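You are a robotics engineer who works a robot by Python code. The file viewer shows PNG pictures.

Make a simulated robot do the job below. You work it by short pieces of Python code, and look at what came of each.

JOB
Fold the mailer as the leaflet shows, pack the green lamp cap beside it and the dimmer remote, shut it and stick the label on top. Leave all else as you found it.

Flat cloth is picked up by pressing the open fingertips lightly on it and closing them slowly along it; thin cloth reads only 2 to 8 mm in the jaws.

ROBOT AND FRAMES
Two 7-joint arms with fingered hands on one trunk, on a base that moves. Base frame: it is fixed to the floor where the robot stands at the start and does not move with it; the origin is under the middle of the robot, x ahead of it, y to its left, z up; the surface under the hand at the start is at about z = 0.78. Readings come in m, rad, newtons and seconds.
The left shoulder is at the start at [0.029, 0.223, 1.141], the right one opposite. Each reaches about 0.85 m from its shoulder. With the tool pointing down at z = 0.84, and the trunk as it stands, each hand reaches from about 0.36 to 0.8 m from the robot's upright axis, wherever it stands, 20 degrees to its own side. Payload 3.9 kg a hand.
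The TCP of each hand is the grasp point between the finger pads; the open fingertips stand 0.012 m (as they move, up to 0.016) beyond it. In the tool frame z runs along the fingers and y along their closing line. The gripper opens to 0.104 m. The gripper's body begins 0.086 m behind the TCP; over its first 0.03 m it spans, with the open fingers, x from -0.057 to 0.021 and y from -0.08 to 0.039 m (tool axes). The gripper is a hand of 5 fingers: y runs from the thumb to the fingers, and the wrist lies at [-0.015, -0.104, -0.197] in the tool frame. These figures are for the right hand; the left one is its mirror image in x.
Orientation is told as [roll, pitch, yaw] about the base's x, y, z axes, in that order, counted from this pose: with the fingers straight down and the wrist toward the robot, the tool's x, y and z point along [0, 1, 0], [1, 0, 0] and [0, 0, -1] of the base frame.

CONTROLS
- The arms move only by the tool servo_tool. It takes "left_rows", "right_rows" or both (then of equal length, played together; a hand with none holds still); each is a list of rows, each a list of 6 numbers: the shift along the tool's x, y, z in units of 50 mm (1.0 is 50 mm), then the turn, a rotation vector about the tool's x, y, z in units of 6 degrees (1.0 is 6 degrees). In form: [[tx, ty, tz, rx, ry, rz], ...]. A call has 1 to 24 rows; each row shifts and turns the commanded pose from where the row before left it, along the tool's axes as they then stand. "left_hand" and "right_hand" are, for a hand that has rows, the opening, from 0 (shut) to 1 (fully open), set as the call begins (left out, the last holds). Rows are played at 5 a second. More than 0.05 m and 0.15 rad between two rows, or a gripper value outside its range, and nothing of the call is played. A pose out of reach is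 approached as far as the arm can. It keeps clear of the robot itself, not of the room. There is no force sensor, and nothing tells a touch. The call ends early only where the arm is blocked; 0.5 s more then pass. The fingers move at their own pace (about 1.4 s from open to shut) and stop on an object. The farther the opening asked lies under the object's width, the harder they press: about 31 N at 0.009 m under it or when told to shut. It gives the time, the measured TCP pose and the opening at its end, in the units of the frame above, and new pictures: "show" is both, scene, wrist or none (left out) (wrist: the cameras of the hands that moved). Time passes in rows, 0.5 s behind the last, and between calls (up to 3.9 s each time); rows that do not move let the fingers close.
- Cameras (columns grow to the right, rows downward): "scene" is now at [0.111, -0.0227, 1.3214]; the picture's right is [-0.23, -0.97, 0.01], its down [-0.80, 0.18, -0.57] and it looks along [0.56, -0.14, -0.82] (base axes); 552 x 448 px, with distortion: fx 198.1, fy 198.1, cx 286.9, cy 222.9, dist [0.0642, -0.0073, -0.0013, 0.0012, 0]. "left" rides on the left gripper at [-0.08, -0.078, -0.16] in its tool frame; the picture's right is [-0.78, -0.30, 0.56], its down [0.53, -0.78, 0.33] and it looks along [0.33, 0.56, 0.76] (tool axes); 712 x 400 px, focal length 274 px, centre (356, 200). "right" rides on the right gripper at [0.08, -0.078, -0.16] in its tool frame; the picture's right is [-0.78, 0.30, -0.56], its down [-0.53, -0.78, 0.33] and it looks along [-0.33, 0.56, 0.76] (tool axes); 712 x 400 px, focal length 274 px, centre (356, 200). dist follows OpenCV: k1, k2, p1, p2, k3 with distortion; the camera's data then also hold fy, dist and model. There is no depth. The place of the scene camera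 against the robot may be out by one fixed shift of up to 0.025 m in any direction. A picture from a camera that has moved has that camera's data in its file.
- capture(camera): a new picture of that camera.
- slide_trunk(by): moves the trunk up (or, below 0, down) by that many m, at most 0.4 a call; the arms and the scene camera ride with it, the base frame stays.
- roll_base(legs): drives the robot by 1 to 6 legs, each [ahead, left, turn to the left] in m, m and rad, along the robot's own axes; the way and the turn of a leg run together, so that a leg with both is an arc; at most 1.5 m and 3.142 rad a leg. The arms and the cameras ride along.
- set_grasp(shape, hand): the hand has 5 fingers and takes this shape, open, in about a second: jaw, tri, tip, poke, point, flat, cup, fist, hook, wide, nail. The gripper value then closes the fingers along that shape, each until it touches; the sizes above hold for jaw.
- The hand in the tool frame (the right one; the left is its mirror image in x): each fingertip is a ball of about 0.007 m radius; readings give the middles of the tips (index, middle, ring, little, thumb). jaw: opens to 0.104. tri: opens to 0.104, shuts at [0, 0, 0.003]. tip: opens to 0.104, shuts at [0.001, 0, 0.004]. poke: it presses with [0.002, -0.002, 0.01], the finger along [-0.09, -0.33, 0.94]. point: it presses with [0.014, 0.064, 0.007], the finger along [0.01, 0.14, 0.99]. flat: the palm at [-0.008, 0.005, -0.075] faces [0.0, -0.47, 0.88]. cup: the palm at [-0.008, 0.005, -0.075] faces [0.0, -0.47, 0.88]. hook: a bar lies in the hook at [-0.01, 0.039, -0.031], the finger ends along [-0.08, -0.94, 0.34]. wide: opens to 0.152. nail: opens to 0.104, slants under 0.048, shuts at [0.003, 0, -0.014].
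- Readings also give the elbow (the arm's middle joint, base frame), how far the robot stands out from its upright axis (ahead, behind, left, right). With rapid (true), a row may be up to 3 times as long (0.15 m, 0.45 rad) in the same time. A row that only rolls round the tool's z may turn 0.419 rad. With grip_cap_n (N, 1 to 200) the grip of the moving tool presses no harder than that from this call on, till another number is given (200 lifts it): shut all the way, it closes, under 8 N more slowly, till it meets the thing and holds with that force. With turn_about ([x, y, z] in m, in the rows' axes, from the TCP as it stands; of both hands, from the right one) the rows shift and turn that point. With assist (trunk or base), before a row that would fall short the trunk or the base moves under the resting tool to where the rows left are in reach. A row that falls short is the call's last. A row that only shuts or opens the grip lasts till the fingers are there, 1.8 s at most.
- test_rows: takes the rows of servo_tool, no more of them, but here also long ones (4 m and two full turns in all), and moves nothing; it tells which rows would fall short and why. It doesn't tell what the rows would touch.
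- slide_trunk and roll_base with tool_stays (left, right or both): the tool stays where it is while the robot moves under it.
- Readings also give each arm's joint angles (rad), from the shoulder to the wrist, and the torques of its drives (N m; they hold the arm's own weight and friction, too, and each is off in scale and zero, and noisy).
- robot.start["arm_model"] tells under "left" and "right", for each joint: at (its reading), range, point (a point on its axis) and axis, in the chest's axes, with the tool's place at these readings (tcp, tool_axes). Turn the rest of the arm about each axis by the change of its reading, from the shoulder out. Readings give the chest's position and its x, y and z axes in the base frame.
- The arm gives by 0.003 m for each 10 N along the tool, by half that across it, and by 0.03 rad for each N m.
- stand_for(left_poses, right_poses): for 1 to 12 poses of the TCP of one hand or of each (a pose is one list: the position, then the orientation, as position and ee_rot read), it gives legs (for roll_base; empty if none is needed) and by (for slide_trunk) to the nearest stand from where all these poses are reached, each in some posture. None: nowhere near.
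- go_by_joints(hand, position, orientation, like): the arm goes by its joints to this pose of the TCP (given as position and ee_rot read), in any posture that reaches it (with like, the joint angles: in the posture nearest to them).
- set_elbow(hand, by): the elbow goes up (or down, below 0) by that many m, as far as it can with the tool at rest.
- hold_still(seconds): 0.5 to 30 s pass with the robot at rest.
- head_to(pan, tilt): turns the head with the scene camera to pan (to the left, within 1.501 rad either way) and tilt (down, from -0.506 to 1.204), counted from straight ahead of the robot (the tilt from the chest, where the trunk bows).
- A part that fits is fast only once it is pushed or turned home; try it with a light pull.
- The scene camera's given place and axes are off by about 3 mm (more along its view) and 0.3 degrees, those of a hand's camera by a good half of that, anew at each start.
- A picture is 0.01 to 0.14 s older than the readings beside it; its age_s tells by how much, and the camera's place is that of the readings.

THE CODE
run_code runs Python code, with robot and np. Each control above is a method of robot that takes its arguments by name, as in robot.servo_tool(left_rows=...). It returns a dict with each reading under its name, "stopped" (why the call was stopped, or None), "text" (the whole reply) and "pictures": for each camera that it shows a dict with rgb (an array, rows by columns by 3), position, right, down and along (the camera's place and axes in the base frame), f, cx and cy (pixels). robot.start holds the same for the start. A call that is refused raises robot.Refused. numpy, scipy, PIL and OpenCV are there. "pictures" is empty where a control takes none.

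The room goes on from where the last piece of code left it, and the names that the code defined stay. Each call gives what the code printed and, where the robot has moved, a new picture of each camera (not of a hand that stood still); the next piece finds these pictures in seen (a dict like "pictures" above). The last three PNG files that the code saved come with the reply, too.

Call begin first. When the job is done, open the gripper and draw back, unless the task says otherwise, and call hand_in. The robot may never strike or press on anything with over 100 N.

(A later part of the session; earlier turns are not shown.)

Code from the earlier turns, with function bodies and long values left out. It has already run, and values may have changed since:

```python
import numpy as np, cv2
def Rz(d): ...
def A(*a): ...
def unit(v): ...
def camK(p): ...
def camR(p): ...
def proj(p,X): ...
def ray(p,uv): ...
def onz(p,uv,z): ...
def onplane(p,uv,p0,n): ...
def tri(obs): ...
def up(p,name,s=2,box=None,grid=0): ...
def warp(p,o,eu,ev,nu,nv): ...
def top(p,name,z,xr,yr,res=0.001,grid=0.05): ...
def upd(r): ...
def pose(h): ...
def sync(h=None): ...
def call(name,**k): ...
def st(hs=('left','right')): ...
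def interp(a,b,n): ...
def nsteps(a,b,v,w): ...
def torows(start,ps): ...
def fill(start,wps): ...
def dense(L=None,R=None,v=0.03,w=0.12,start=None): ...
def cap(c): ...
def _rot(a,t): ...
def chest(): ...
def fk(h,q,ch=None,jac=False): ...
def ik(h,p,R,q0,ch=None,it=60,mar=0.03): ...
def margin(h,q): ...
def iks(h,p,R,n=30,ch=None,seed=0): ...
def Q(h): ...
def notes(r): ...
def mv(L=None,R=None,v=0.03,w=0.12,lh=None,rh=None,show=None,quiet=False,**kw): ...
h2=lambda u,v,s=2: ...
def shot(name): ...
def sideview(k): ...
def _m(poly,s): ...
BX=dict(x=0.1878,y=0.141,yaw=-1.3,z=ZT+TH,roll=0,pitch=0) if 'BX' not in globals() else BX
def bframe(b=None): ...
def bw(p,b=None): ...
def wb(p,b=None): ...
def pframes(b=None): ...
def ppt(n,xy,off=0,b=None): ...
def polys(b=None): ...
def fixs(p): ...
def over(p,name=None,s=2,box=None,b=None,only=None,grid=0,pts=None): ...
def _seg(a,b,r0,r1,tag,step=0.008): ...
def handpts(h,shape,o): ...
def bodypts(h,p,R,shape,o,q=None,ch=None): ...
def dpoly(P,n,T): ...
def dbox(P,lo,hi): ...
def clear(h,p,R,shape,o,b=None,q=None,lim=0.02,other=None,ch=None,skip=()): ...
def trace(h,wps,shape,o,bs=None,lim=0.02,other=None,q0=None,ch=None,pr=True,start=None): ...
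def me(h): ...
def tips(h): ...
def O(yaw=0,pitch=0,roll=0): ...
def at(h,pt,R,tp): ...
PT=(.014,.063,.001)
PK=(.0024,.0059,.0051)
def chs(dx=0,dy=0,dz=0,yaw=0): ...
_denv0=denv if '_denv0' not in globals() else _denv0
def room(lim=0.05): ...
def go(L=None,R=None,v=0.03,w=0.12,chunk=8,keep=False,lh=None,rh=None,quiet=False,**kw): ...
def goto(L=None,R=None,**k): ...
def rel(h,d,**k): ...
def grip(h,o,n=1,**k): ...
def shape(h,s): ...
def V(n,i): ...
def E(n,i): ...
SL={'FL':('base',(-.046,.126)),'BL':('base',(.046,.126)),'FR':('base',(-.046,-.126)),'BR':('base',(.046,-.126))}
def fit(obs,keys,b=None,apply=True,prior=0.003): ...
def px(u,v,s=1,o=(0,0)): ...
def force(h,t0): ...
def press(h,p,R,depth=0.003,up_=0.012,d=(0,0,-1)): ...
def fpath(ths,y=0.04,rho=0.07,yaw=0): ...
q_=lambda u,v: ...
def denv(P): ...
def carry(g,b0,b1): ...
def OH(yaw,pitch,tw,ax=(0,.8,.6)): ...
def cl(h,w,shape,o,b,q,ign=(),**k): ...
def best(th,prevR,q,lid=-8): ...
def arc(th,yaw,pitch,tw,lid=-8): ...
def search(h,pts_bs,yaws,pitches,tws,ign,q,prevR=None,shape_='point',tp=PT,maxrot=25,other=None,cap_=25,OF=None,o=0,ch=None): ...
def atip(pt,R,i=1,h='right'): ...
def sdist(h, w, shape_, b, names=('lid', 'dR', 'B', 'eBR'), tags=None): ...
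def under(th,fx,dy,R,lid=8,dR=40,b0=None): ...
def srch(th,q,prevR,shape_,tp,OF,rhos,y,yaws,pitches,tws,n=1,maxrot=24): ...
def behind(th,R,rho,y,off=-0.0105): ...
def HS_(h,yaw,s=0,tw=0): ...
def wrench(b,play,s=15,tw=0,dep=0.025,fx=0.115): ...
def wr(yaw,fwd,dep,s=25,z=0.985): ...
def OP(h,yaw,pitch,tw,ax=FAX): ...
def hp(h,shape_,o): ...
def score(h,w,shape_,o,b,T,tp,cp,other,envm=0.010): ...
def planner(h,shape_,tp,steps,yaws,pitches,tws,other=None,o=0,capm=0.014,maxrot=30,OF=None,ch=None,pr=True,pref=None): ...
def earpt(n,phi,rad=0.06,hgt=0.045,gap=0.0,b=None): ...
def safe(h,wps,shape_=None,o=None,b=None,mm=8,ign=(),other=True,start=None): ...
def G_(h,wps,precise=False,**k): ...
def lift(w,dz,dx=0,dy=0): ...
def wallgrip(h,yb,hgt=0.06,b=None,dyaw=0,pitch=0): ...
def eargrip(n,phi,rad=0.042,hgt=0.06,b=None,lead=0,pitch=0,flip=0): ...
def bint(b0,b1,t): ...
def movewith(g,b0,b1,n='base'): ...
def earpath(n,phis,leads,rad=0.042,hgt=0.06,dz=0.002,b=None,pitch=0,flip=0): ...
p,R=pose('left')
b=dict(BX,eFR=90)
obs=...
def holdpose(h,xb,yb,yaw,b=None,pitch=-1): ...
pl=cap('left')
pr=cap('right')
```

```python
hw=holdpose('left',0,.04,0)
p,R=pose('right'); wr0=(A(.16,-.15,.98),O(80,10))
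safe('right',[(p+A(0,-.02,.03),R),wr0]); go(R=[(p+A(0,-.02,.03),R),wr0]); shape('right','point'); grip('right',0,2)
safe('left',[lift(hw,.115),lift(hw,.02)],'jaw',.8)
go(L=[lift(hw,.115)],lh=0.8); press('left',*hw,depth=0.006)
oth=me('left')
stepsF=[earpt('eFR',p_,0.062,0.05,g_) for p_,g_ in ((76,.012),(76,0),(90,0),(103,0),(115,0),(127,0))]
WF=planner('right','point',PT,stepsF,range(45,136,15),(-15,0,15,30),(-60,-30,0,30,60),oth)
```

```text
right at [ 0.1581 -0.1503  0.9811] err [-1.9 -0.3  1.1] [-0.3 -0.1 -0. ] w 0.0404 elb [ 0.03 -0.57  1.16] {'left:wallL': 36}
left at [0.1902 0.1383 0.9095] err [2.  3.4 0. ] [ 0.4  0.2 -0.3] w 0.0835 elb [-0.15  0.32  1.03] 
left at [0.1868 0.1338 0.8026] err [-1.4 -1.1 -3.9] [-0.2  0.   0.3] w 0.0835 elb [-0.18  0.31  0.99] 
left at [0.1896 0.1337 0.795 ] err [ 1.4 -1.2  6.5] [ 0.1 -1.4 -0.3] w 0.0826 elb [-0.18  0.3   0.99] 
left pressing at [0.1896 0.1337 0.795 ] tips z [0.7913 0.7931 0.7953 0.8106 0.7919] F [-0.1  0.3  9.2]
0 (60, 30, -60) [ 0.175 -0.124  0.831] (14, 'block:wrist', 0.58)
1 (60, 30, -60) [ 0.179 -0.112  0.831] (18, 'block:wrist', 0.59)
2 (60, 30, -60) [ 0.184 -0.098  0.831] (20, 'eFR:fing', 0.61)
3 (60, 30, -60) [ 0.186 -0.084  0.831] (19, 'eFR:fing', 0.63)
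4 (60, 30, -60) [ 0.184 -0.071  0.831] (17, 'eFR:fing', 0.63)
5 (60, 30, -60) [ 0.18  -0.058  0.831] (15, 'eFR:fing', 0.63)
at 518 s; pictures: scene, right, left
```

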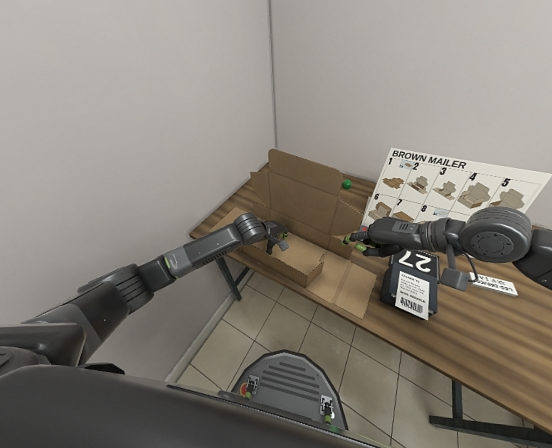

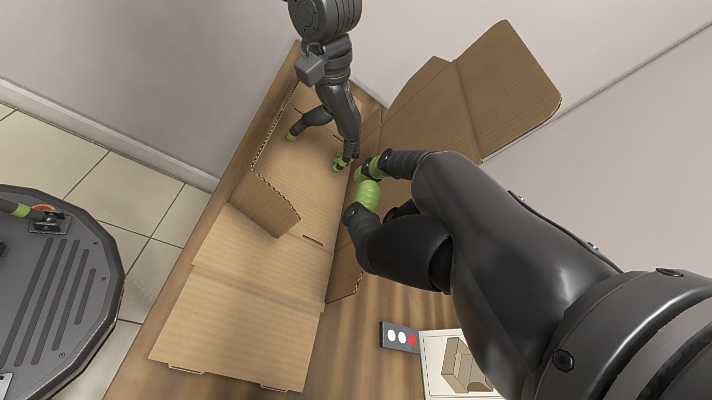

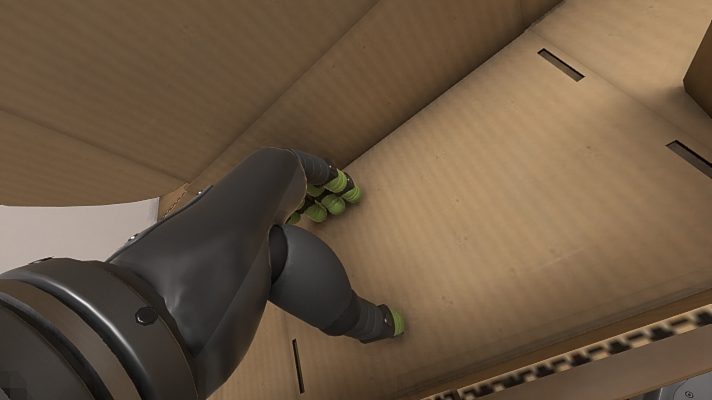

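```python
def denv(P):
    d=_denv0(P); d['cab']=dbox(P,(-1,-.71,0),(-.122,-.415,.948))
    d['block']=np.minimum(dbox(P,(.14,-.375,.78),(.275,-.24,.865)),dbox(P,(.115,-.35,.845),(.25,-.26,.872)))
    return d
WF=planner('right','point',PT,stepsF,range(45,136,15),(-15,0,15,30),(-60,-30,0,30),oth,pref=lambda g,k:max(0,g[1])*.03)
bF=dict(BX,eFR=86)
stepsB=[earpt('eBR',p_,0.062,0.016,g_,bF) for p_,g_ in ((0,.012),(0,0),(15,0),(30,0),(45,0),(60,0),(75,0),(90,0),(105,0),(117,0),(128,0))]
WB=planner('right','point',PT,stepsB,range(30,166,15),(-15,0,15,30),(-60,-30,0,30,60),oth)
```

```text
0 (90, 0, -30) [ 0.182 -0.118  0.837] (26, 'eFR:fing', 0.77)
1 (90, 0, -30) [ 0.186 -0.107  0.837] (14, 'eFR:fing', 0.8)
2 (90, 0, -30) [ 0.192 -0.093  0.836] (15, 'eFR:fing', 0.84)
3 (90, 0, -30) [ 0.193 -0.079  0.836] (15, 'eFR:fing', 0.86)
4 (90, 0, -30) [ 0.192 -0.065  0.836] (15, 'eFR:fing', 0.88)
5 (90, 0, -30) [ 0.188 -0.053  0.837] (14, 'eFR:fing', 0.88)
0 (135, 0, 30) [ 0.311 -0.16   0.802] (11, 'table:fing', 0.34)
1 (135, 0, 30) [ 0.299 -0.159  0.802] (11, 'table:fing', 0.54)
2 (120, 0, 30) [ 0.268 -0.165  0.803] (12, 'table:fing', 0.85)
3 (120, 0, 30) [ 0.252 -0.16   0.803] (12, 'table:fing', 0.88)
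4 (120, 0, 30) [ 0.238 -0.151  0.804] (12, 'table:fing', 0.91)
5 (120, 0, 30) [ 0.228 -0.138  0.804] (13, 'table:fing', 0.93)
6 (120, 0, 30) [ 0.22  -0.124  0.804] (13, 'table:fing', 0.95)
7 (105, 0, 30) [ 0.2   -0.11   0.804] (13, 'table:fing', 1.03)
8 (90, 15, 30) [ 0.184 -0.091  0.788] (13, 'table:fing', 0.94)
9 (90, 15, 30) [ 0.188 -0.079  0.788] (13, 'table:fing', 0.97)
10 (90, 15, 30) [ 0.194 -0.068  0.788] (13, 'table:fing', 1.0)
at 518 s; pictures: none, as the robot has not moved
```

```python
ap=[lift(WF[0],.10,0,-.02),lift(WF[0],0,0,-.01),WF[0]]
safe('right',ap); goto(R=ap[:2]); go(R=WF,v=0.008)
pr=cap('right'); pl=cap('left'); over(pr,'a.png',2,b=dict(BX,eFR=127))
go(R=WF[::-1][1:]+[lift(WF[0],.03,0,-.03)],v=0.012)
pr2=cap('right'); pl2=cap('left'); over(pr2,'b.png',2,b=dict(BX,eFR=87)); over(pl,'c.png',2,b=dict(BX,eFR=127))
```

```text
right at [ 0.183  -0.1301  0.8368] err [ 0.5 -1.8  0.1] [-0.3 -0.2 -0.1] w 0.0002 elb [ 0.07 -0.5   1.1 ] 
right at [ 0.1898 -0.0524  0.8356] err [ 1.9  0.6 -1. ] [-0.3  0.  -0.1] w 0.0001 elb [ 0.09 -0.44  1.08] 
right at [ 0.181  -0.1491  0.8673] err [-1.5 -0.8  0.6] [ 0.1  0.1 -0. ] w 0.0001 elb [ 0.06 -0.52  1.11]
at 529 s; pictures: scene, right, a.png, b.png, c.png
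```

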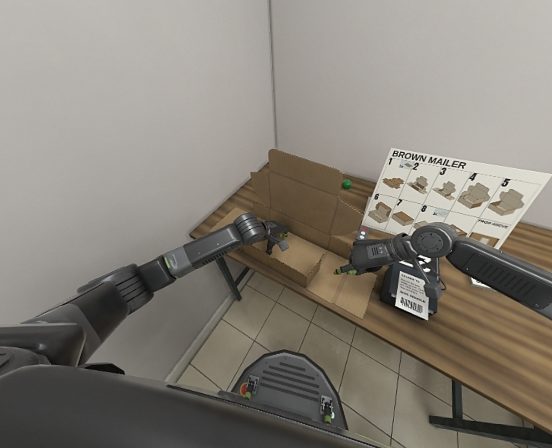

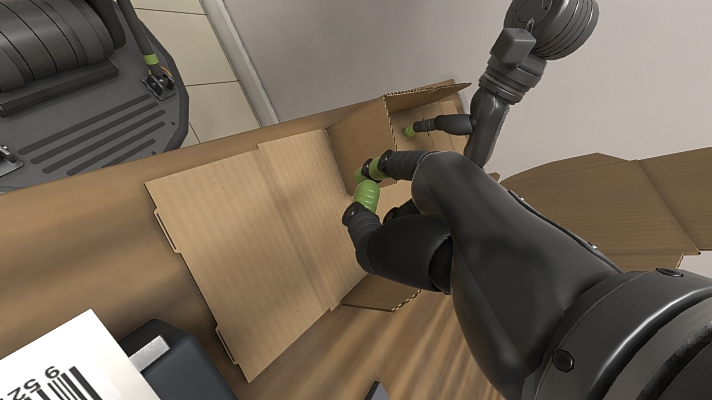

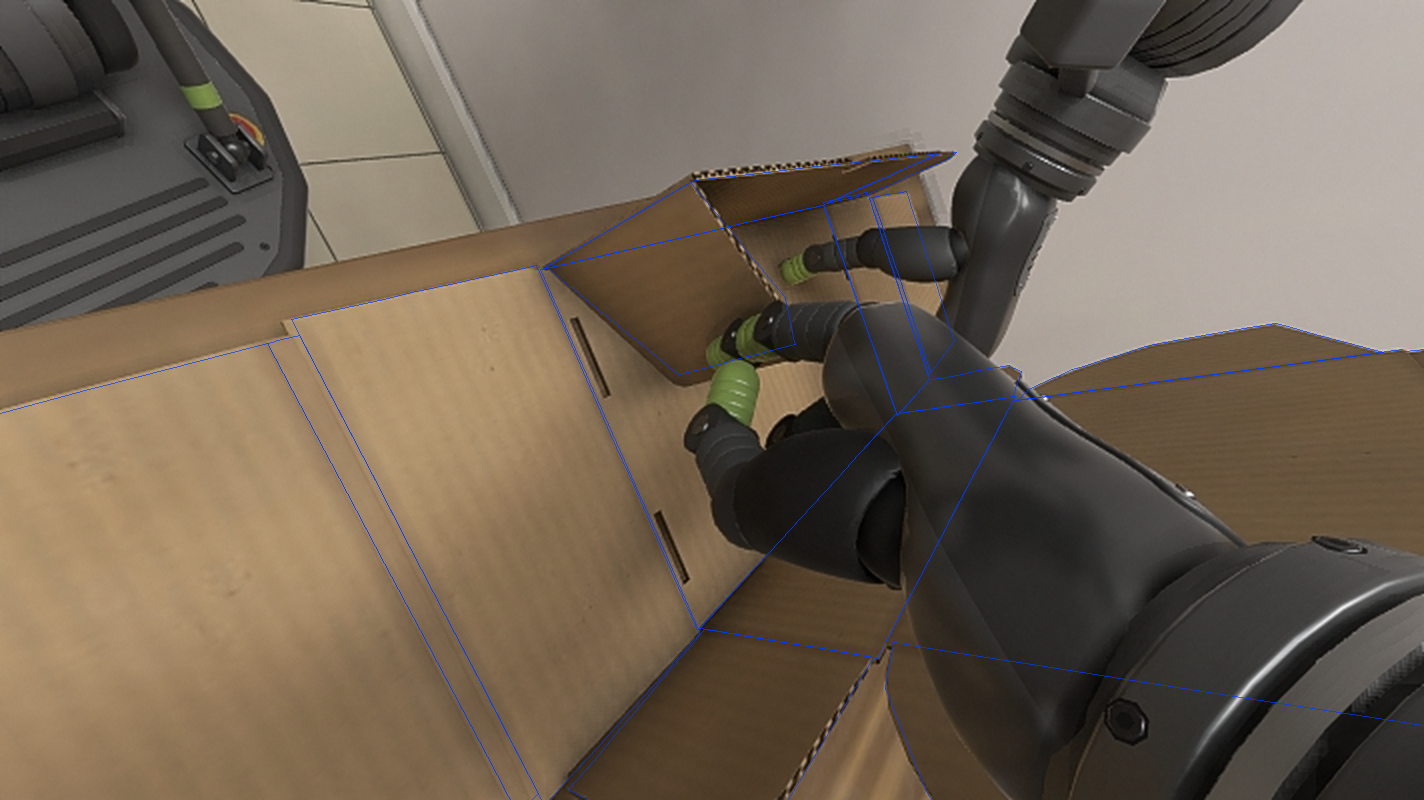

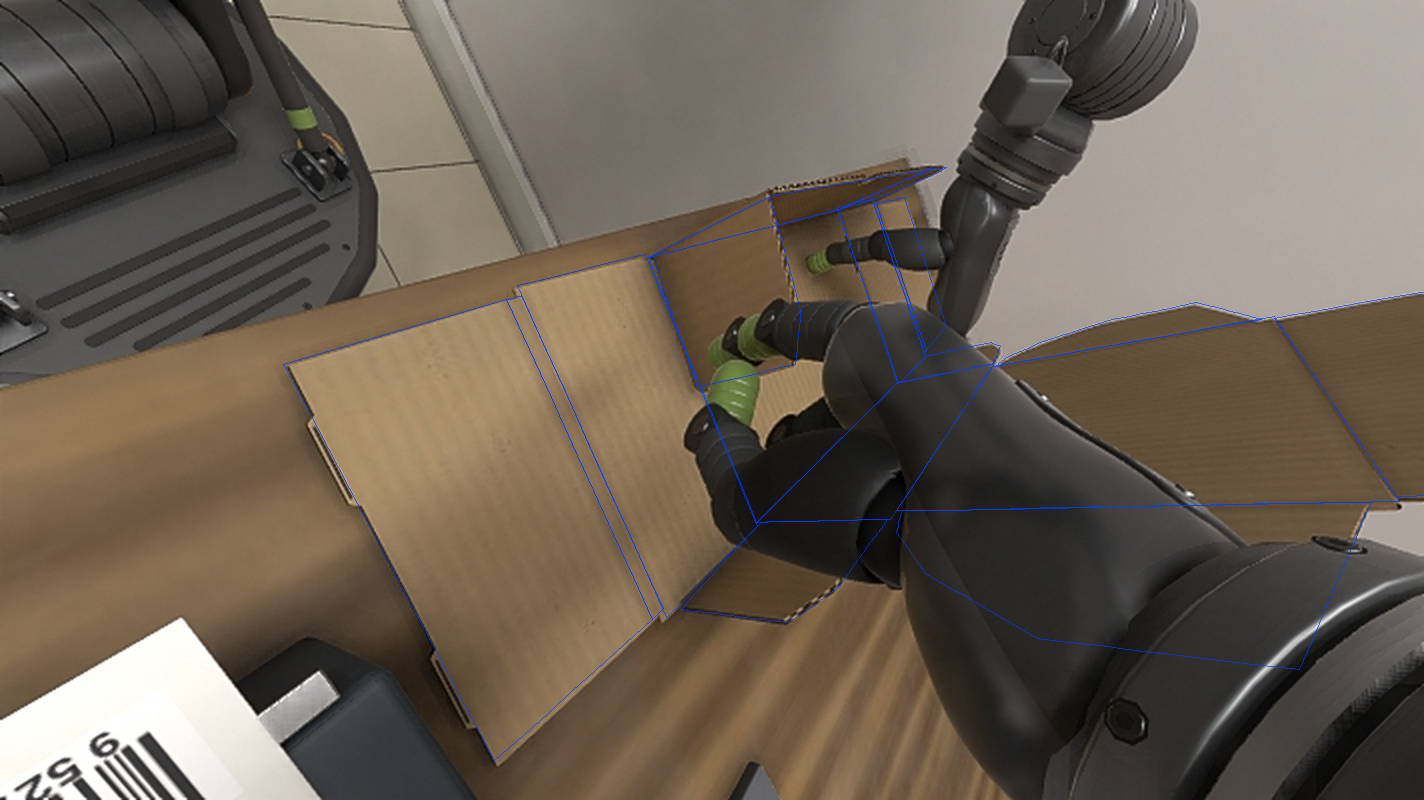

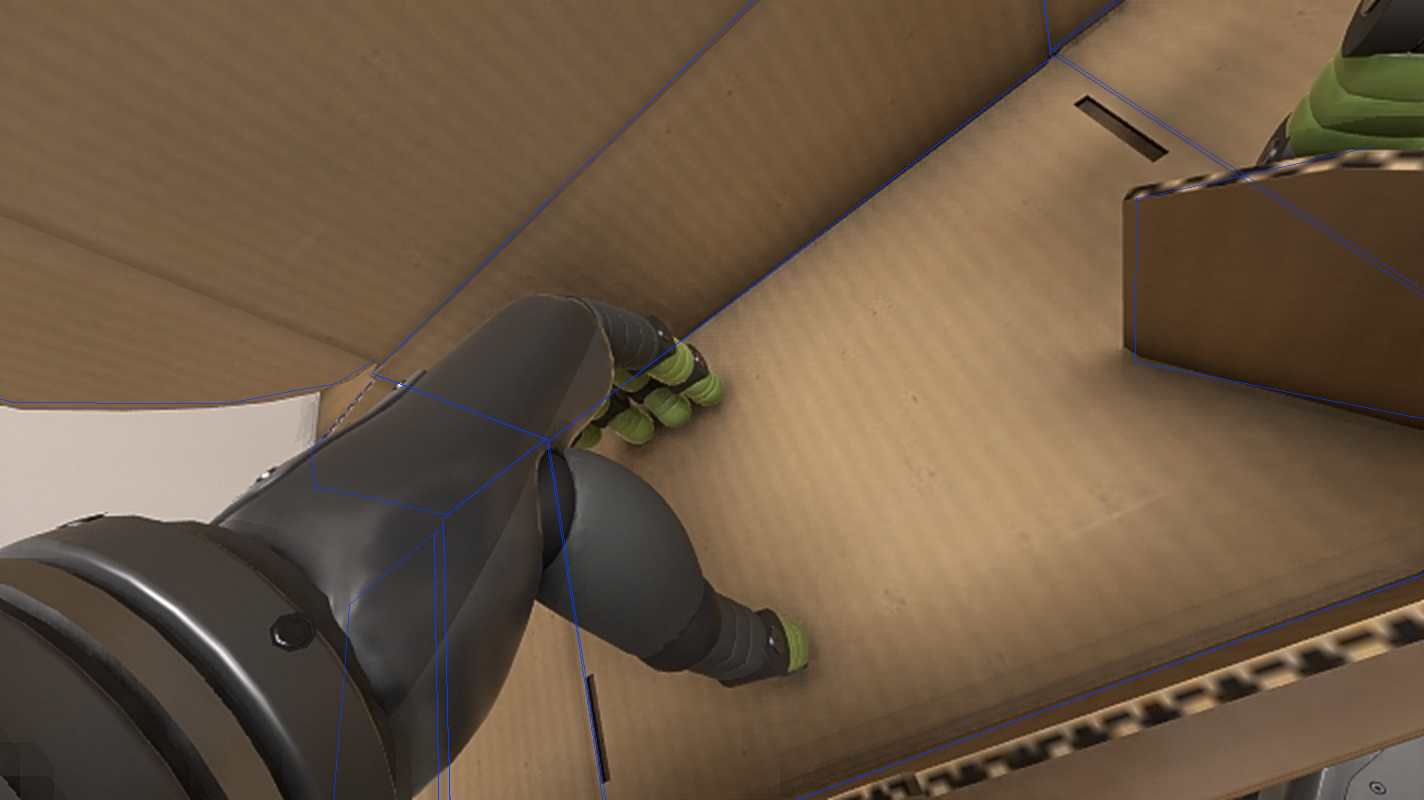

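```python
BX['eFR']=86
w0=WB[0]
ap=[(A(.2,-.2,.92),WF[0][1]),lift(w0,.10,0,-.05),lift(w0,.05,0.005,-.005),w0]
safe('right',ap)
trace('right',WB,'point',0,[s_[1] for s_ in stepsB],0.016,oth,start=w0)
goto(R=ap); go(R=WB[1:5],v=0.006)
pr=cap('right'); pl=cap('left'); b=dict(BX,eBR=45); over(pr,'a.png',2,b=b); over(pl,'b.png',2,b=b)
```

```text
0 [ 0.311 -0.16   0.802] e 0.000 m 0.32 [ 1.2  0.2 -1.4  0.4  1.9 -1.5 -1.6] {'eBR:fing': 12, 'table:fing': 11}
1 [ 0.299 -0.159  0.802] e 0.000 m 0.53 [ 1.2  0.3 -1.4  0.6  1.9 -1.4 -1.5] {'eBR:fing': 0, 'eBR:thumb': 12, 'oR:fing': 11, 'table:fing': 11}
2 [ 0.268 -0.165  0.803] e 0.000 m 0.73 [ 1.1  0.6 -1.4  1.   1.9 -1.2 -1.1] {'eBR:fing': 0, 'eBR:thumb': 12, 'oR:fing': 9, 'table:fing': 12}
3 [ 0.252 -0.16   0.803] e 0.000 m 0.89 [ 1.1  0.6 -1.4  1.1  1.9 -1.1 -1. ] {'eBR:fing': 0, 'oR:fing': 10, 'table:fing': 12}
4 [ 0.238 -0.151  0.804] e 0.000 m 0.92 [ 1.1  0.6 -1.4  1.2  1.8 -1.1 -0.9] {'eBR:fing': 0, 'oR:fing': 10, 'table:fing': 12}
5 [ 0.228 -0.138  0.804] e 0.000 m 0.94 [ 1.1  0.6 -1.4  1.3  1.8 -1.1 -0.9] {'eBR:fing': 0, 'oR:fing': 10, 'table:fing': 13}
6 [ 0.22  -0.124  0.804] e 0.000 m 0.96 [ 1.1  0.6 -1.4  1.3  1.8 -1.  -0.8] {'eBR:fing': 0, 'oR:fing': 10, 'table:fing': 13}
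7 [ 0.2   -0.11   0.804] e 0.000 m 1.03 [ 1.1  0.7 -1.5  1.5  1.6 -0.8 -0.4] {'base:fing': 12, 'eBR:fing': 0, 'oR:fing': 10, 'table:fing': 13}
8 [ 0.184 -0.091  0.788] e 0.000 m 0.95 [ 0.9  0.8 -1.4  1.6  1.7 -0.5 -0.4] {'base:fing': 10, 'eBR:fing': 0, 'oR:fing': 12, 'table:fing': 13}
9 [ 0.188 -0.079  0.788] e 0.000 m 0.97 [ 0.9  0.7 -1.4  1.5  1.7 -0.5 -0.3] {'base:fing': 10, 'eBR:fing': 0, 'table:fing': 13}
10 [ 0.194 -0.068  0.788] e 0.000 m 1.01 [ 0.9  0.7 -1.4  1.5  1.7 -0.5 -0.3] {'base:fing': 10, 'eBR:fing': 0, 'table:fing': 13}
right at [ 0.3133 -0.1572  0.8035] err [1.9 2.7 1.3] [ 0.1 -0.2  0.2] w 0.0001 elb [ 0.13 -0.31  1.1 ] 
right at [ 0.2385 -0.1514  0.802 ] err [ 0.1 -0.7 -1.5] [-0.1  0.3 -0.2] w 0.0 elb [ 0.1  -0.44  1.09]
at 537 s; pictures: scene, right, a.png, b.png
```

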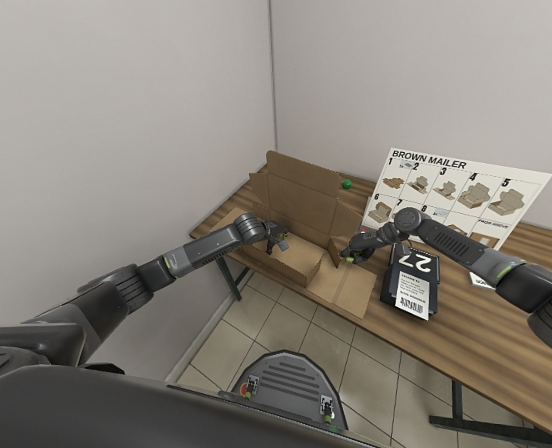

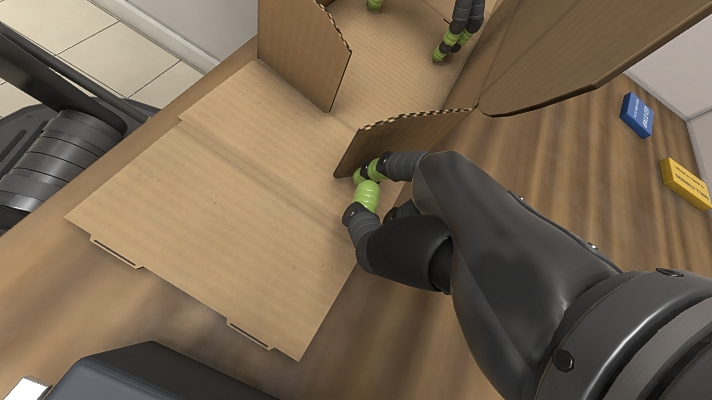

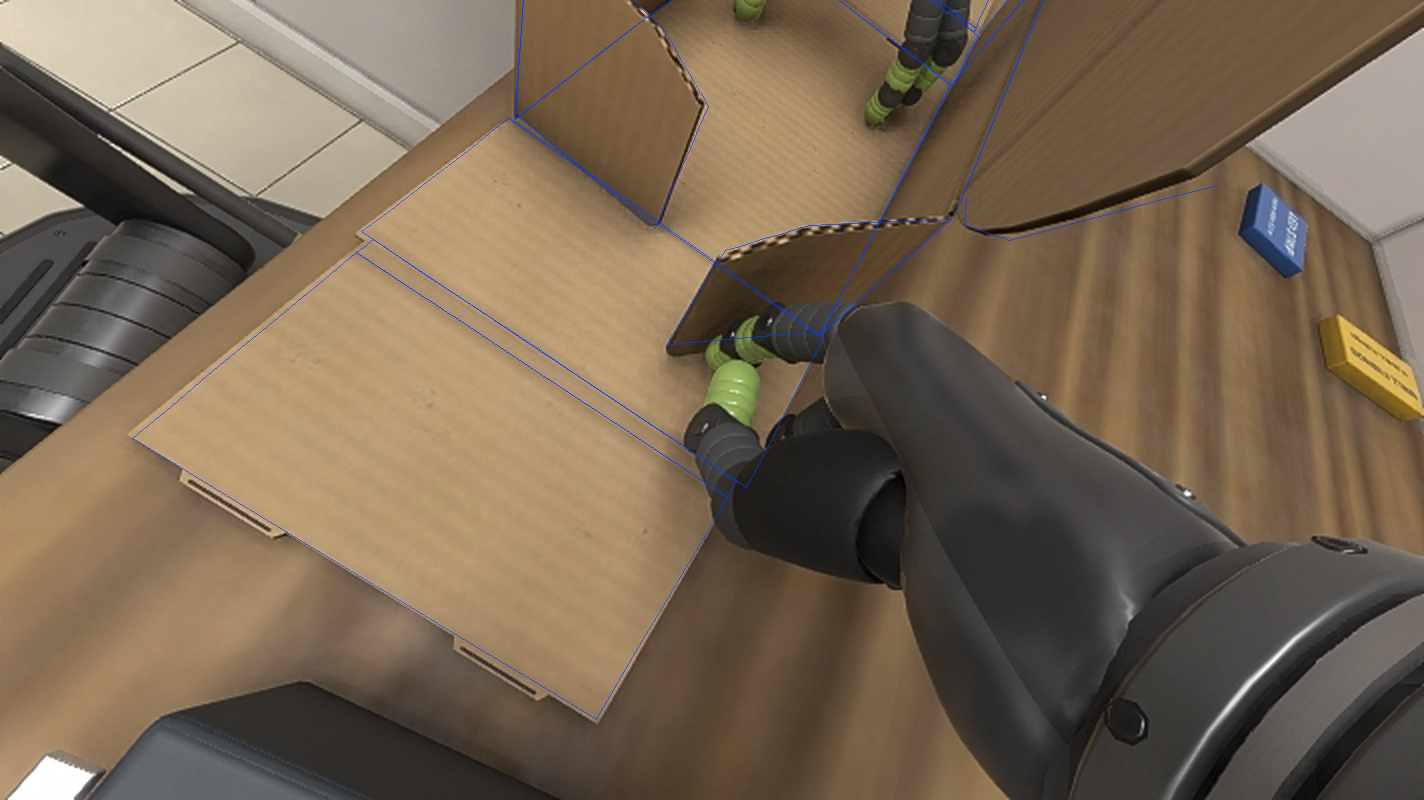

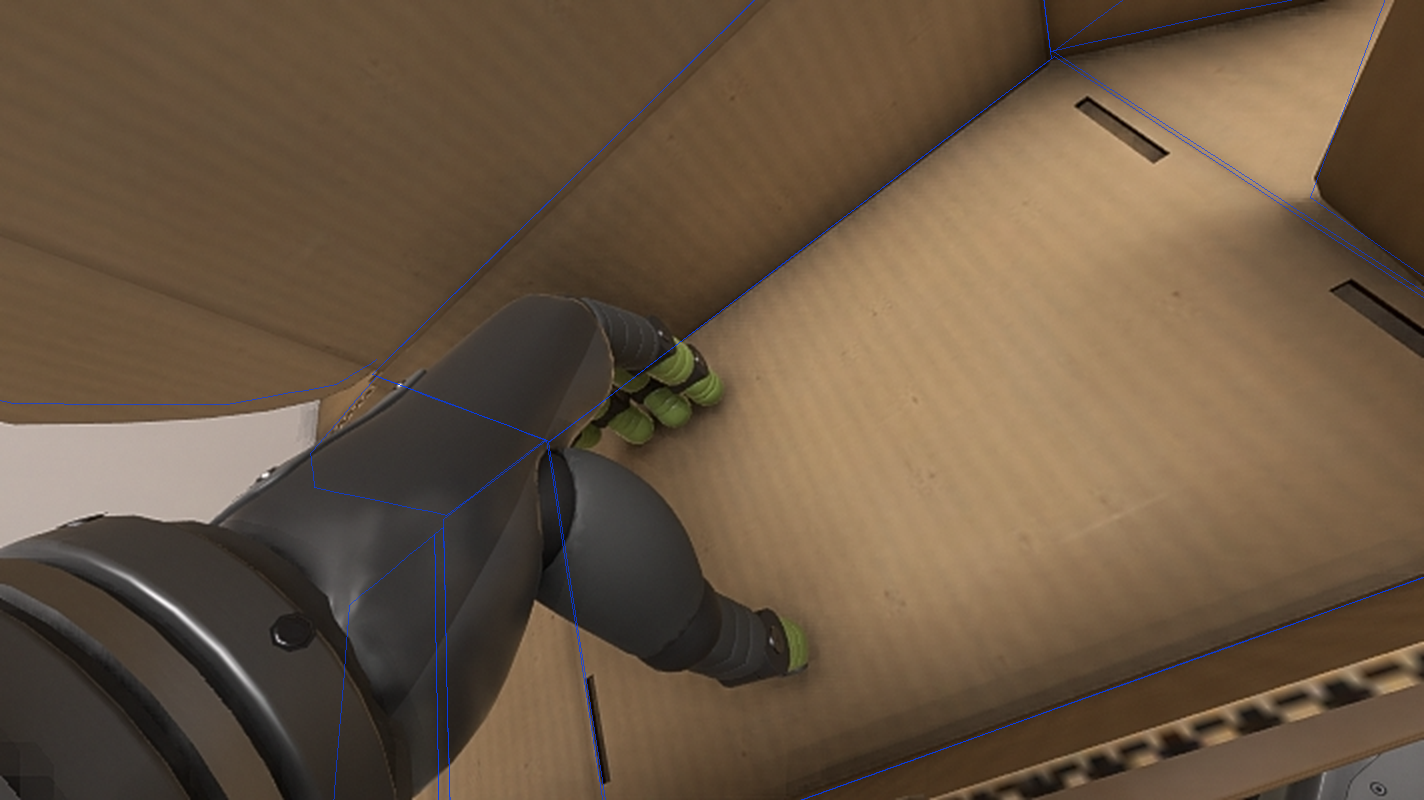

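```python
go(R=WB[5:],v=0.007)
pr=cap('right'); pl=cap('left'); b=dict(BX,eBR=128); over(pr,'a.png',2,b=b)
back=[WB[9],WB[8],lift(WB[8],0.005,-0.003,-.03),lift(WB[8],.04,-0.003,-.06)]
go(R=back,v=0.01)
pr2=cap('right'); pl2=cap('left'); b=dict(BX,eBR=88); over(pr2,'b.png',2,b=b); over(pl2,'c.png',2,b=b)
```

```text
right at [ 0.1935 -0.0671  0.7878] err [-0.4  0.9  0.2] [-0.3 -0.5  0.4] w 0.0 elb [ 0.06 -0.46  1.06] 
right at [ 0.1788 -0.1515  0.8259] err [-2.7 -0.4 -1.8] [ 0.1  0.2 -0.2] w 0.0 elb [ 0.03 -0.54  1.09]
at 547 s; pictures: scene, right, a.png, b.png, c.png
```

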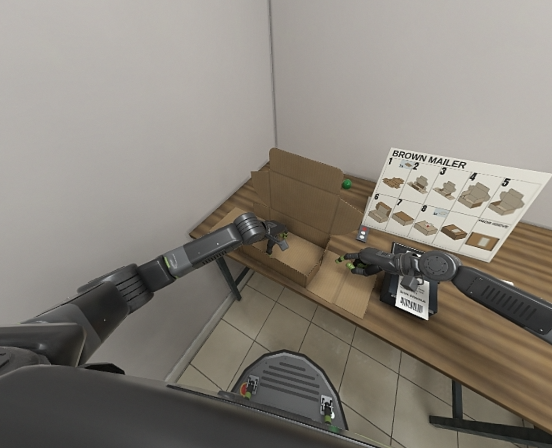

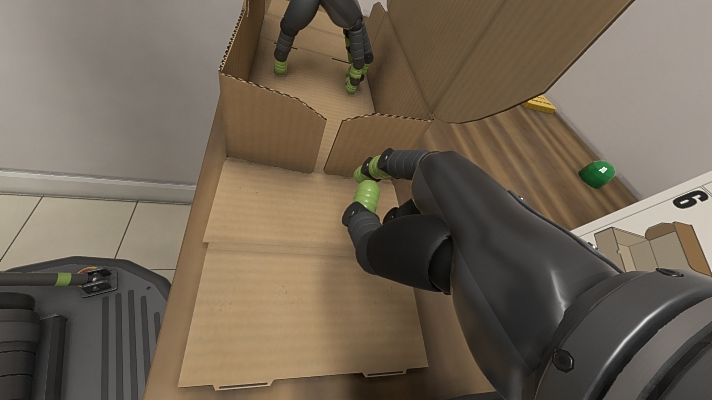

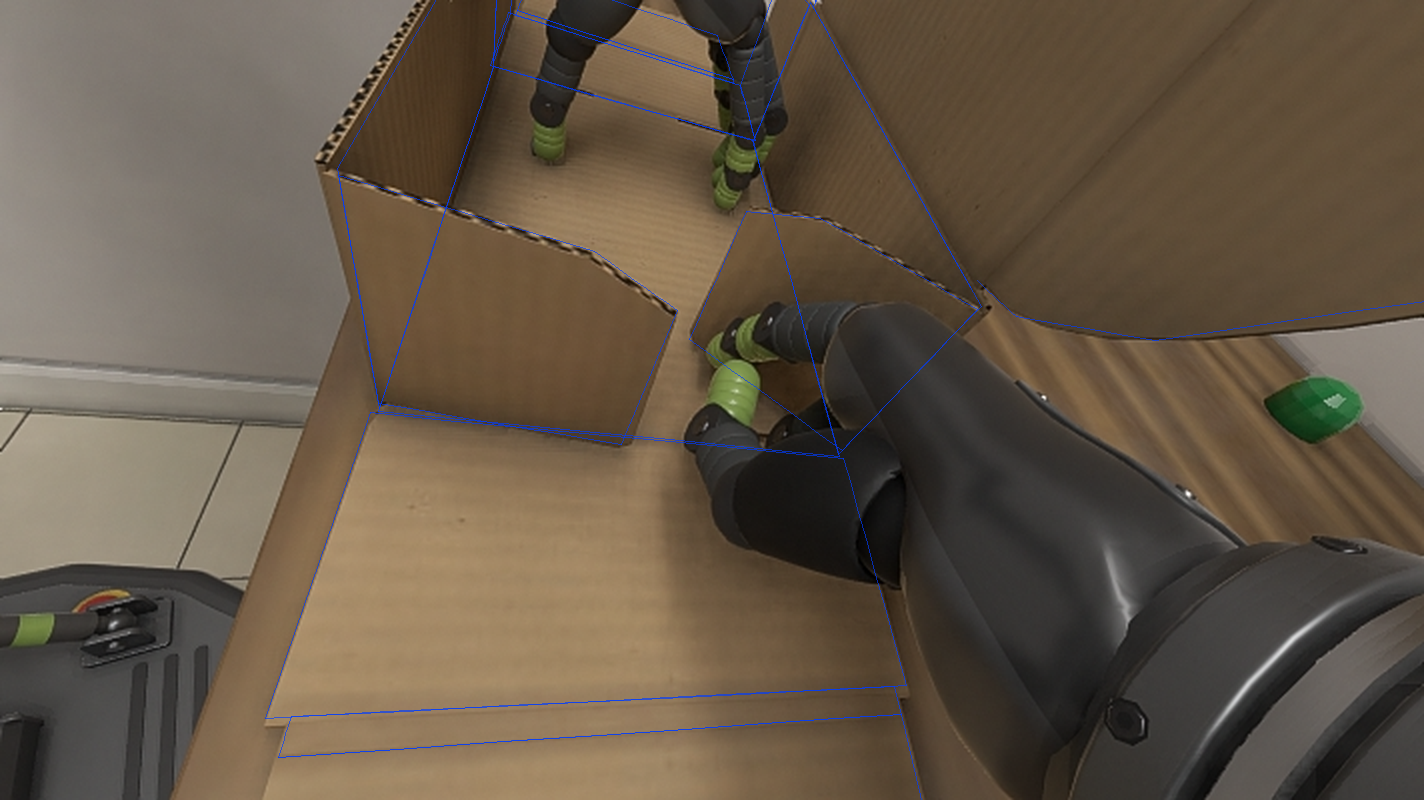

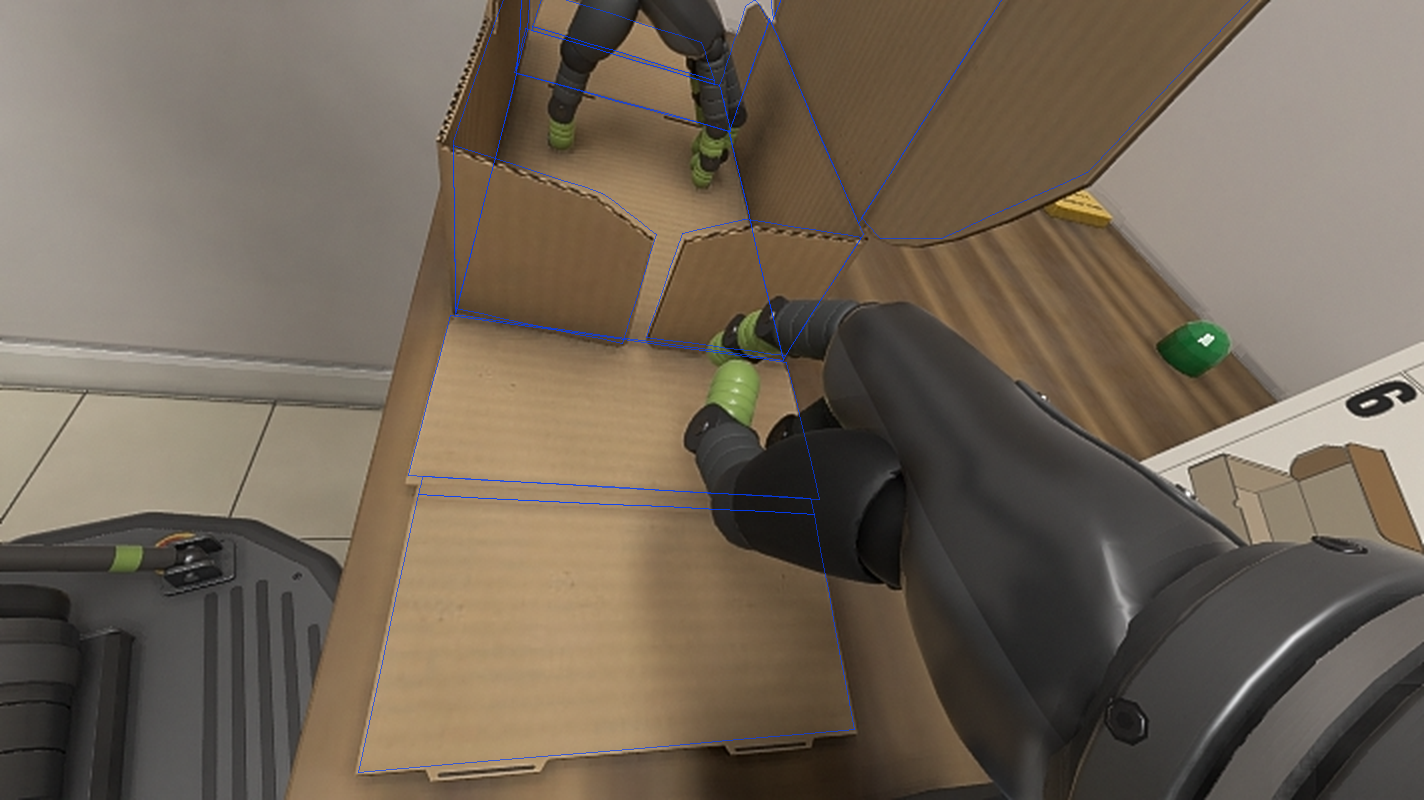

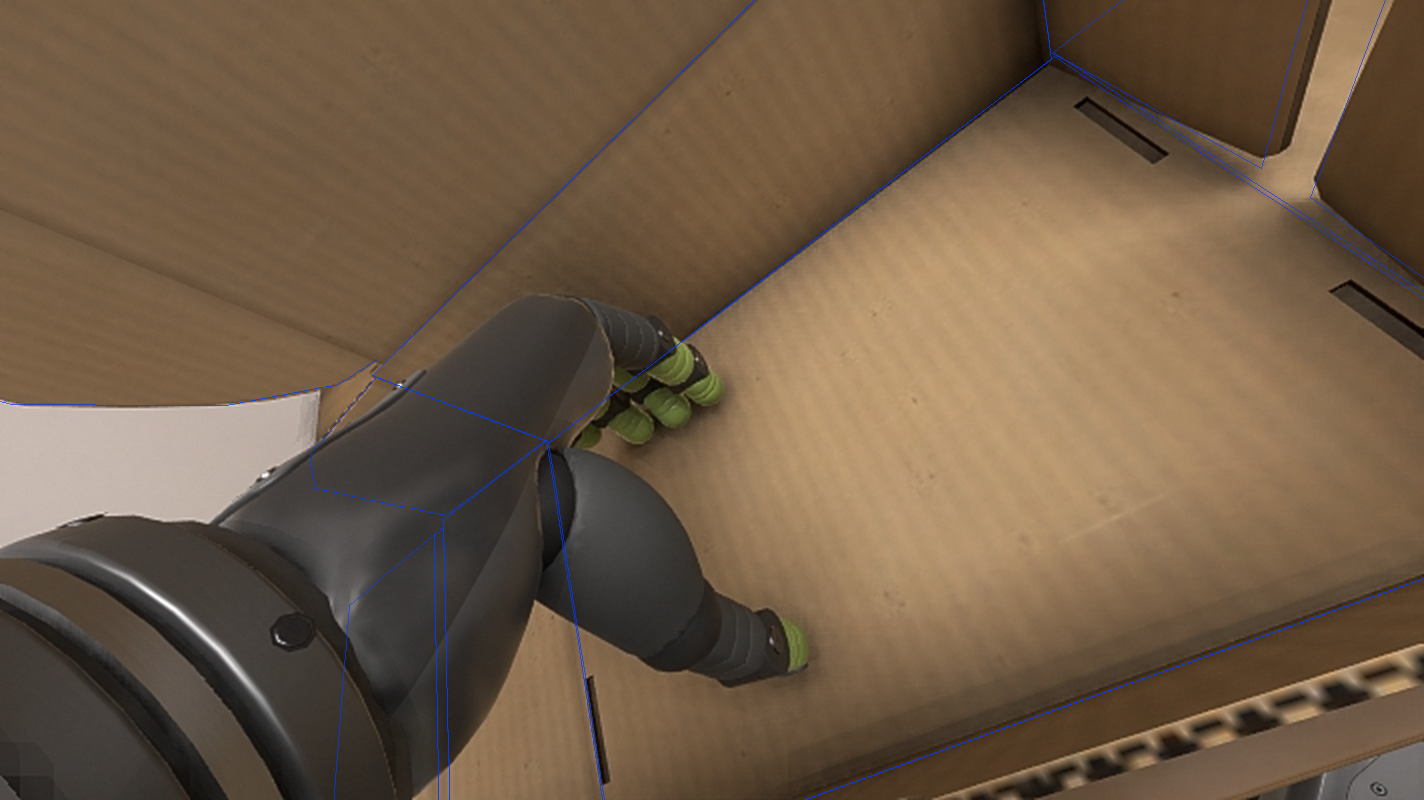

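```python
BX.update(eFR=85,eBR=85,F=90.5,B=88.5)
hr=holdpose('right',0,-.035,15); othR=bodypts('right',*hr,'jaw',.8,ik('right',*hr,Q('right'))[0])
print(clear('right',*hr,'jaw',.8,None,ik('right',*hr,Q('right'))[0],0.03), margin('right',ik('right',*hr,Q('right'))[0]))
stepsFL=[earpt('eFL',p_,0.062,0.016 if p_<80 else .03,g_) for p_,g_ in ((0,.012),(0,0),(20,0),(40,0),(60,0),(80,0),(97,0),(113,0),(128,0))]
WFL=planner('left','point',PT,stepsFL,range(-105,31,15),(-30,-15,0,15,30),(-60,-30,0,30,60),othR,pref=lambda g,k:abs(g[0])*.02)
bF=dict(BX,eFL=86)
stepsBL=[earpt('eBL',p_,0.066,0.016,g_,bF) for p_,g_ in ((0,.008),(0,0),(15,0),(30,0),(45,0),(60,0),(75,0),(90,0),(105,0),(117,0),(128,0))]
WBL=planner('left','point',PT,stepsBL,range(-135,1,15),(-45,-30,-15,0,15,30),(-120,-90,-60,-30,0,30,60,90),othR)
```

```text
{'base:fing': 0, 'base:thumb': 2, 'B:fing': 18, 'table:fing': 2, 'table:thumb': 5} 0.4857067823409615
0 (0, 15, -30) [0.031 0.28  0.787] (12, 'table:fing', 0.51)
1 (0, 15, -30) [0.043 0.279 0.786] (12, 'table:fing', 0.53)
2 (0, 15, -30) [0.065 0.277 0.786] (11, 'table:fing', 0.57)
3 (0, 15, -30) [0.085 0.267 0.786] (11, 'table:fing', 0.6)
4 (-15, 15, -30) [0.098 0.268 0.786] (11, 'table:fing', 0.74)
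5 (-45, 15, -60) [0.106 0.255 0.812] (13, 'eFL:thumb', 0.94)
6 (-60, 15, -60) [0.112 0.253 0.812] (11, 'eFL:thumb', 1.03)
7 (-75, 15, -60) [0.117 0.25  0.812] (10, 'eFL:thumb', 0.81)
8 (-90, 15, -60) [0.122 0.247 0.812] (10, 'eFL:thumb', 0.6)
0 (0, 30, 30) [0.258 0.322 0.778] (0, 'eBL:fing', 1.15)
1 (0, 30, 30) [0.25  0.323 0.778] (5, 'eBL:fing', 1.17)
2 (0, 30, 30) [0.233 0.324 0.779] (4, 'eBL:fing', 1.2)
3 (0, 15, 30) [0.212 0.322 0.792] (0, 'eBL:fing', 1.08)
4 (-30, 0, 0) [0.199 0.318 0.801] (4, 'eBL:fing', 1.15)
5 (-45, 0, 0) [0.198 0.317 0.801] (9, 'eBL:thumb', 0.99)
6 (-45, 0, 0) [0.188 0.303 0.802] (12, 'eBL:fing', 1.02)
7 (-60, 0, 0) [0.197 0.294 0.802] (13, 'table:fing', 0.84)
8 (-75, 0, 0) [0.212 0.28  0.802] (8, 'eFL:thumb', 0.59)
9 (-75, 0, 0) [0.214 0.266 0.802] (6, 'eFL:thumb', 0.64)
10 (-75, 0, 0) [0.219 0.254 0.802] (7, 'dL:palm', 0.66)
at 547 s; pictures: none, as the robot has not moved
```

```python
sub=stepsBL[:7]
OFh=lambda y,p,t:HS_('left',y,p,t)
for shp,tp_,o_ in (('poke',PK,0),('tip',(.006,.007+.052*.7,.004),.7),('tip',(.006,.007+.052,.004),1.)):
    print(shp,o_); W_=planner('left',shp,tp_,sub,range(-90,16,15),(30,45,60,75),(-60,-40,-20,0,20,40),othR,o=o_,OF=OFh)
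    globals()['W_'+shp+str(int(o_*10))]=W_
```

```text
poke 0
0 (-45, 45, 40) [0.297 0.285 0.798] (3, 'iL:curl', 0.79)
1 (-60, 60, 40) [0.29  0.288 0.8  ] (2, 'eBL:curl', 0.68)
2 (-45, 45, 40) [0.272 0.288 0.799] (2, 'eBL:fing', 0.7)
3 (-45, 45, 40) [0.254 0.285 0.799] (4, 'iL:curl', 0.76)
4 (-45, 45, 40) [0.239 0.277 0.8  ] (5, 'iL:curl', 0.86)
5 (-60, 45, 40) [0.226 0.268 0.8  ] (5, 'iL:curl', 0.65)
6 (-75, 60, 40) [0.218 0.255 0.802] (11, 'eBL:thumb', 0.84)
tip 0.7
0 (-90, 45, -40) [0.267 0.269 0.818] (6, 'eBL:curl', 0.84)
1 (-90, 45, -40) [0.259 0.269 0.818] (8, 'eBL:fing', 0.89)
2 (-90, 45, -40) [0.242 0.271 0.819] (10, 'eBL:curl', 0.89)
3 (-90, 60, -20) [0.219 0.275 0.808] (10, 'eBL:curl', 1.08)
4 (-90, 60, -20) [0.203 0.268 0.808] (13, 'table:fing', 1.09)
5 (-90, 75, 0) [0.189 0.27  0.803] (10, 'oL:thumb', 1.09)
6 (-90, 75, 0) [0.179 0.256 0.803] (10, 'oL:thumb', 1.01)
tip 1.0
0 (-75, 30, -60) [0.276 0.253 0.842] (8, 'eBL:fing', 0.73)
1 (-90, 30, -60) [0.262 0.262 0.842] (5, 'eBL:fing', 0.64)
2 (-90, 30, -60) [0.244 0.264 0.843] (9, 'eBL:fing', 0.64)
3 (-90, 30, -60) [0.227 0.261 0.843] (12, 'eBL:curl', 0.63)
4 (-90, 30, -60) [0.211 0.254 0.844] (13, 'table:fing', 0.63)
5 (-90, 30, -60) [0.198 0.242 0.844] (13, 'table:fing', 0.62)
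6 (-90, 30, -60) [0.188 0.228 0.844] (13, 'table:fing', 0.62)
at 547 s; pictures: none, as the robot has not moved
```

```python
p,R=pose('right'); w1=[lift((p,R),.13,0,-.0)]
safe('right',w1); go(R=w1); shape('right','jaw'); grip('right',.8,2)
def unpress(h,dz=0.12):
    p,R=pose(h); G_(h,[(p+A(0,0,.014),R)],v=0.007,quiet=True) if False else None
    r=call('servo_tool',**{h+'_rows':torows((p,R),[(p+A(0,0,.007),R),(p+A(0,0,.014),R)])})
    p,R=pose(h); G_(h,[(p+A(0,0,dz),R)],v=0.025,quiet=True)
unpress('left',.11)
wl0=(A(.09,.25,.93),O(0,10))
safe('left',[wl0]); go(L=[wl0],chunk=4); shape('left','point'); grip('left',0,2)
w1=[(A(.17,-.05,.95),O(40,0)),lift(hr,.12)]
safe('right',w1+[lift(hr,.02)]); go(R=w1); press('right',*hr,depth=0.007)
othR=me('right')
trace('left',WFL,'point',0,[s_[1] for s_ in stepsFL],0.05,othR)
pr=cap('right'); pl=cap('left'); over(pr,'a.png',2); over(pl,'b.png',2)
```

```text
right at [ 0.1787 -0.1501  0.9541] err [-0.1  1.4 -1.8] [-0.1  0.   0. ] w 0.0 elb [ 0.04 -0.56  1.15] 
left at [0.0856 0.252  0.9346] err [-4.4  2.   4.6] [ 0.5 -0.   0. ] w 0.0842 elb [-0.32  0.41  1.1 ] {'left:wallL': 7}
right at [0.1849 0.0597 0.9169] err [ 2.5 -0.4  2.4] [ 0.1 -0.  -0.2] w 0.083 elb [ 0.12 -0.28  1.1 ] {'left:wallL': 6}
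right at [0.1843 0.0594 0.7941] err [ 1.9 -0.7  6.6] [ 0.1 -0.8 -0.1] w 0.0821 elb [ 0.09 -0.27  1.05] {'left:wallL': 8}
right pressing at [0.1843 0.0594 0.7941] tips z [0.7895 0.7911 0.7935 0.8085 0.7913] F [ 0.8 -1.1 12.4]
0 [0.031 0.28  0.787] e 0.000 m 0.30 [-0.2  1.  -0.4  2.   0.2 -0.6  1.3] {'eFL:fing': 12, 'eFL:thumb': 43, 'oL:fing': 18, 'sL:fing': 32, 'iL:fing': 38, 'table:fing': 12, 'table:curl': 37, 'table:thumb': 34, 'wallL:fore': 49}
1 [0.043 0.279 0.786] e 0.000 m 0.54 [-0.2  1.  -0.4  2.   0.2 -0.6  1.2] {'eFL:fing': 0, 'eFL:curl': 48, 'eFL:thumb': 31, 'oL:fing': 11, 'oL:thumb': 48, 'sL:fing': 26, 'iL:fing': 33, 'table:fing': 12, 'table:curl': 29, 'table:thumb': 30, 'wallL:fore': 50}
2 [0.065 0.277 0.786] e 0.000 m 0.56 [-0.1  1.  -0.5  1.9  0.3 -0.6  1.2] {'F:thumb': 43, 'eFL:fing': 0, 'eFL:palm': 48, 'eFL:curl': 50, 'eFL:thumb': 25, 'oL:fing': 9, 'oL:curl': 44, 'oL:thumb': 36, 'sL:fing': 24, 'sL:curl': 49, 'iL:fing': 31, 'table:fing': 11, 'table:curl': 22, 'table:thumb': 28}
3 [0.085 0.267 0.786] e 0.000 m 0.59 [ 0.   0.9 -0.5  1.9  0.3 -0.6  1.2] {'base:fing': 47, 'base:thumb': 41, 'F:fing': 45, 'F:palm': 45, 'F:thumb': 26, 'eFL:fing': 0, 'eFL:palm': 39, 'eFL:curl': 45, 'eFL:thumb': 16, 'oL:fing': 9, 'oL:curl': 31, 'oL:thumb': 28, 'sL:fing': 31, 'sL:curl': 35, 'iL:fing': 38, 'iL:curl': 36, 'table:fing': 11, 'table:palm': 48, 'table:curl': 18, 'table:thumb': 28, 'other:cam': 49}
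4 [0.098 0.268 0.786] e 0.000 m 0.67 [ 0.3  1.1 -0.8  1.8  0.7 -0.4  0.8] {'base:fing': 34, 'base:thumb': 37, 'F:fing': 42, 'F:palm': 41, 'F:thumb': 22, 'eFL:fing': 0, 'eFL:palm': 35, 'eFL:curl': 43, 'eFL:thumb': 13, 'oL:fing': 9, 'oL:palm': 49, 'oL:curl': 20, 'oL:thumb': 26, 'sL:fing': 44, 'sL:palm': 49, 'sL:curl': 19, 'iL:palm': 49, 'iL:curl': 20, 'table:fing': 11, 'table:palm': 48, 'table:curl': 17, 'table:thumb': 28, 'wallL:upper': 31, 'wallL:fore': 26}
5 [0.106 0.255 0.812] e 0.000 m 0.79 [ 0.7  1.1 -1.1  1.6  1.7 -0.6  0.1] {'base:fing': 28, 'F:fing': 48, 'F:palm': 50, 'F:curl': 43, 'F:thumb': 20, 'eFL:fing': 0, 'eFL:palm': 41, 'eFL:curl': 41, 'eFL:thumb': 13, 'oL:fing': 22, 'oL:palm': 50, 'oL:curl': 23, 'oL:thumb': 49, 'sL:palm': 48, 'sL:curl': 23, 'iL:palm': 48, 'iL:curl': 25, 'table:fing': 25, 'table:curl': 26, 'wallL:upper': 17, 'wallL:fore': 12}
6 [0.112 0.253 0.812] e 0.000 m 0.95 [ 0.7  1.  -1.1  1.4  1.9 -0.8 -0.3] {'base:fing': 22, 'F:fing': 47, 'F:palm': 48, 'F:curl': 42, 'F:thumb': 19, 'eFL:fing': 0, 'eFL:palm': 40, 'eFL:curl': 40, 'eFL:thumb': 11, 'oL:fing': 22, 'oL:palm': 48, 'oL:curl': 23, 'oL:thumb': 49, 'sL:palm': 48, 'sL:curl': 26, 'iL:palm': 48, 'iL:curl': 29, 'table:fing': 25, 'table:curl': 26, 'wallL:wrist': 37, 'wallL:upper': 29, 'wallL:fore': 24}
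7 [0.117 0.25  0.812] e 0.000 m 0.90 [ 0.8  0.8 -1.1  1.2  2.  -1.1 -0.6] {'base:fing': 22, 'F:fing': 47, 'F:palm': 48, 'F:curl': 41, 'F:thumb': 18, 'eFL:fing': 0, 'eFL:palm': 39, 'eFL:curl': 39, 'eFL:thumb': 10, 'oL:fing': 27, 'oL:palm': 48, 'oL:curl': 23, 'oL:thumb': 49, 'sL:palm': 48, 'sL:curl': 29, 'iL:palm': 50, 'iL:curl': 33, 'table:fing': 25, 'table:curl': 26, 'wallL:wrist': 26, 'wallL:upper': 46, 'wallL:fore': 37}
8 [0.122 0.247 0.812] e 0.000 m 0.68 [ 0.9  0.7 -1.1  0.9  2.  -1.3 -0.8] {'base:fing': 23, 'base:curl': 44, 'base:thumb': 49, 'F:fing': 47, 'F:palm': 48, 'F:curl': 41, 'F:thumb': 18, 'eFL:fing': 0, 'eFL:palm': 39, 'eFL:curl': 39, 'eFL:thumb': 10, 'oL:fing': 37, 'oL:palm': 48, 'oL:curl': 23, 'oL:thumb': 49, 'sL:curl': 34, 'iL:curl': 39, 'table:fing': 25, 'table:curl': 26, 'wallL:wrist': 26, 'wallL:fore': 40}
at 570 s; pictures: scene, right, left, a.png, b.png
```

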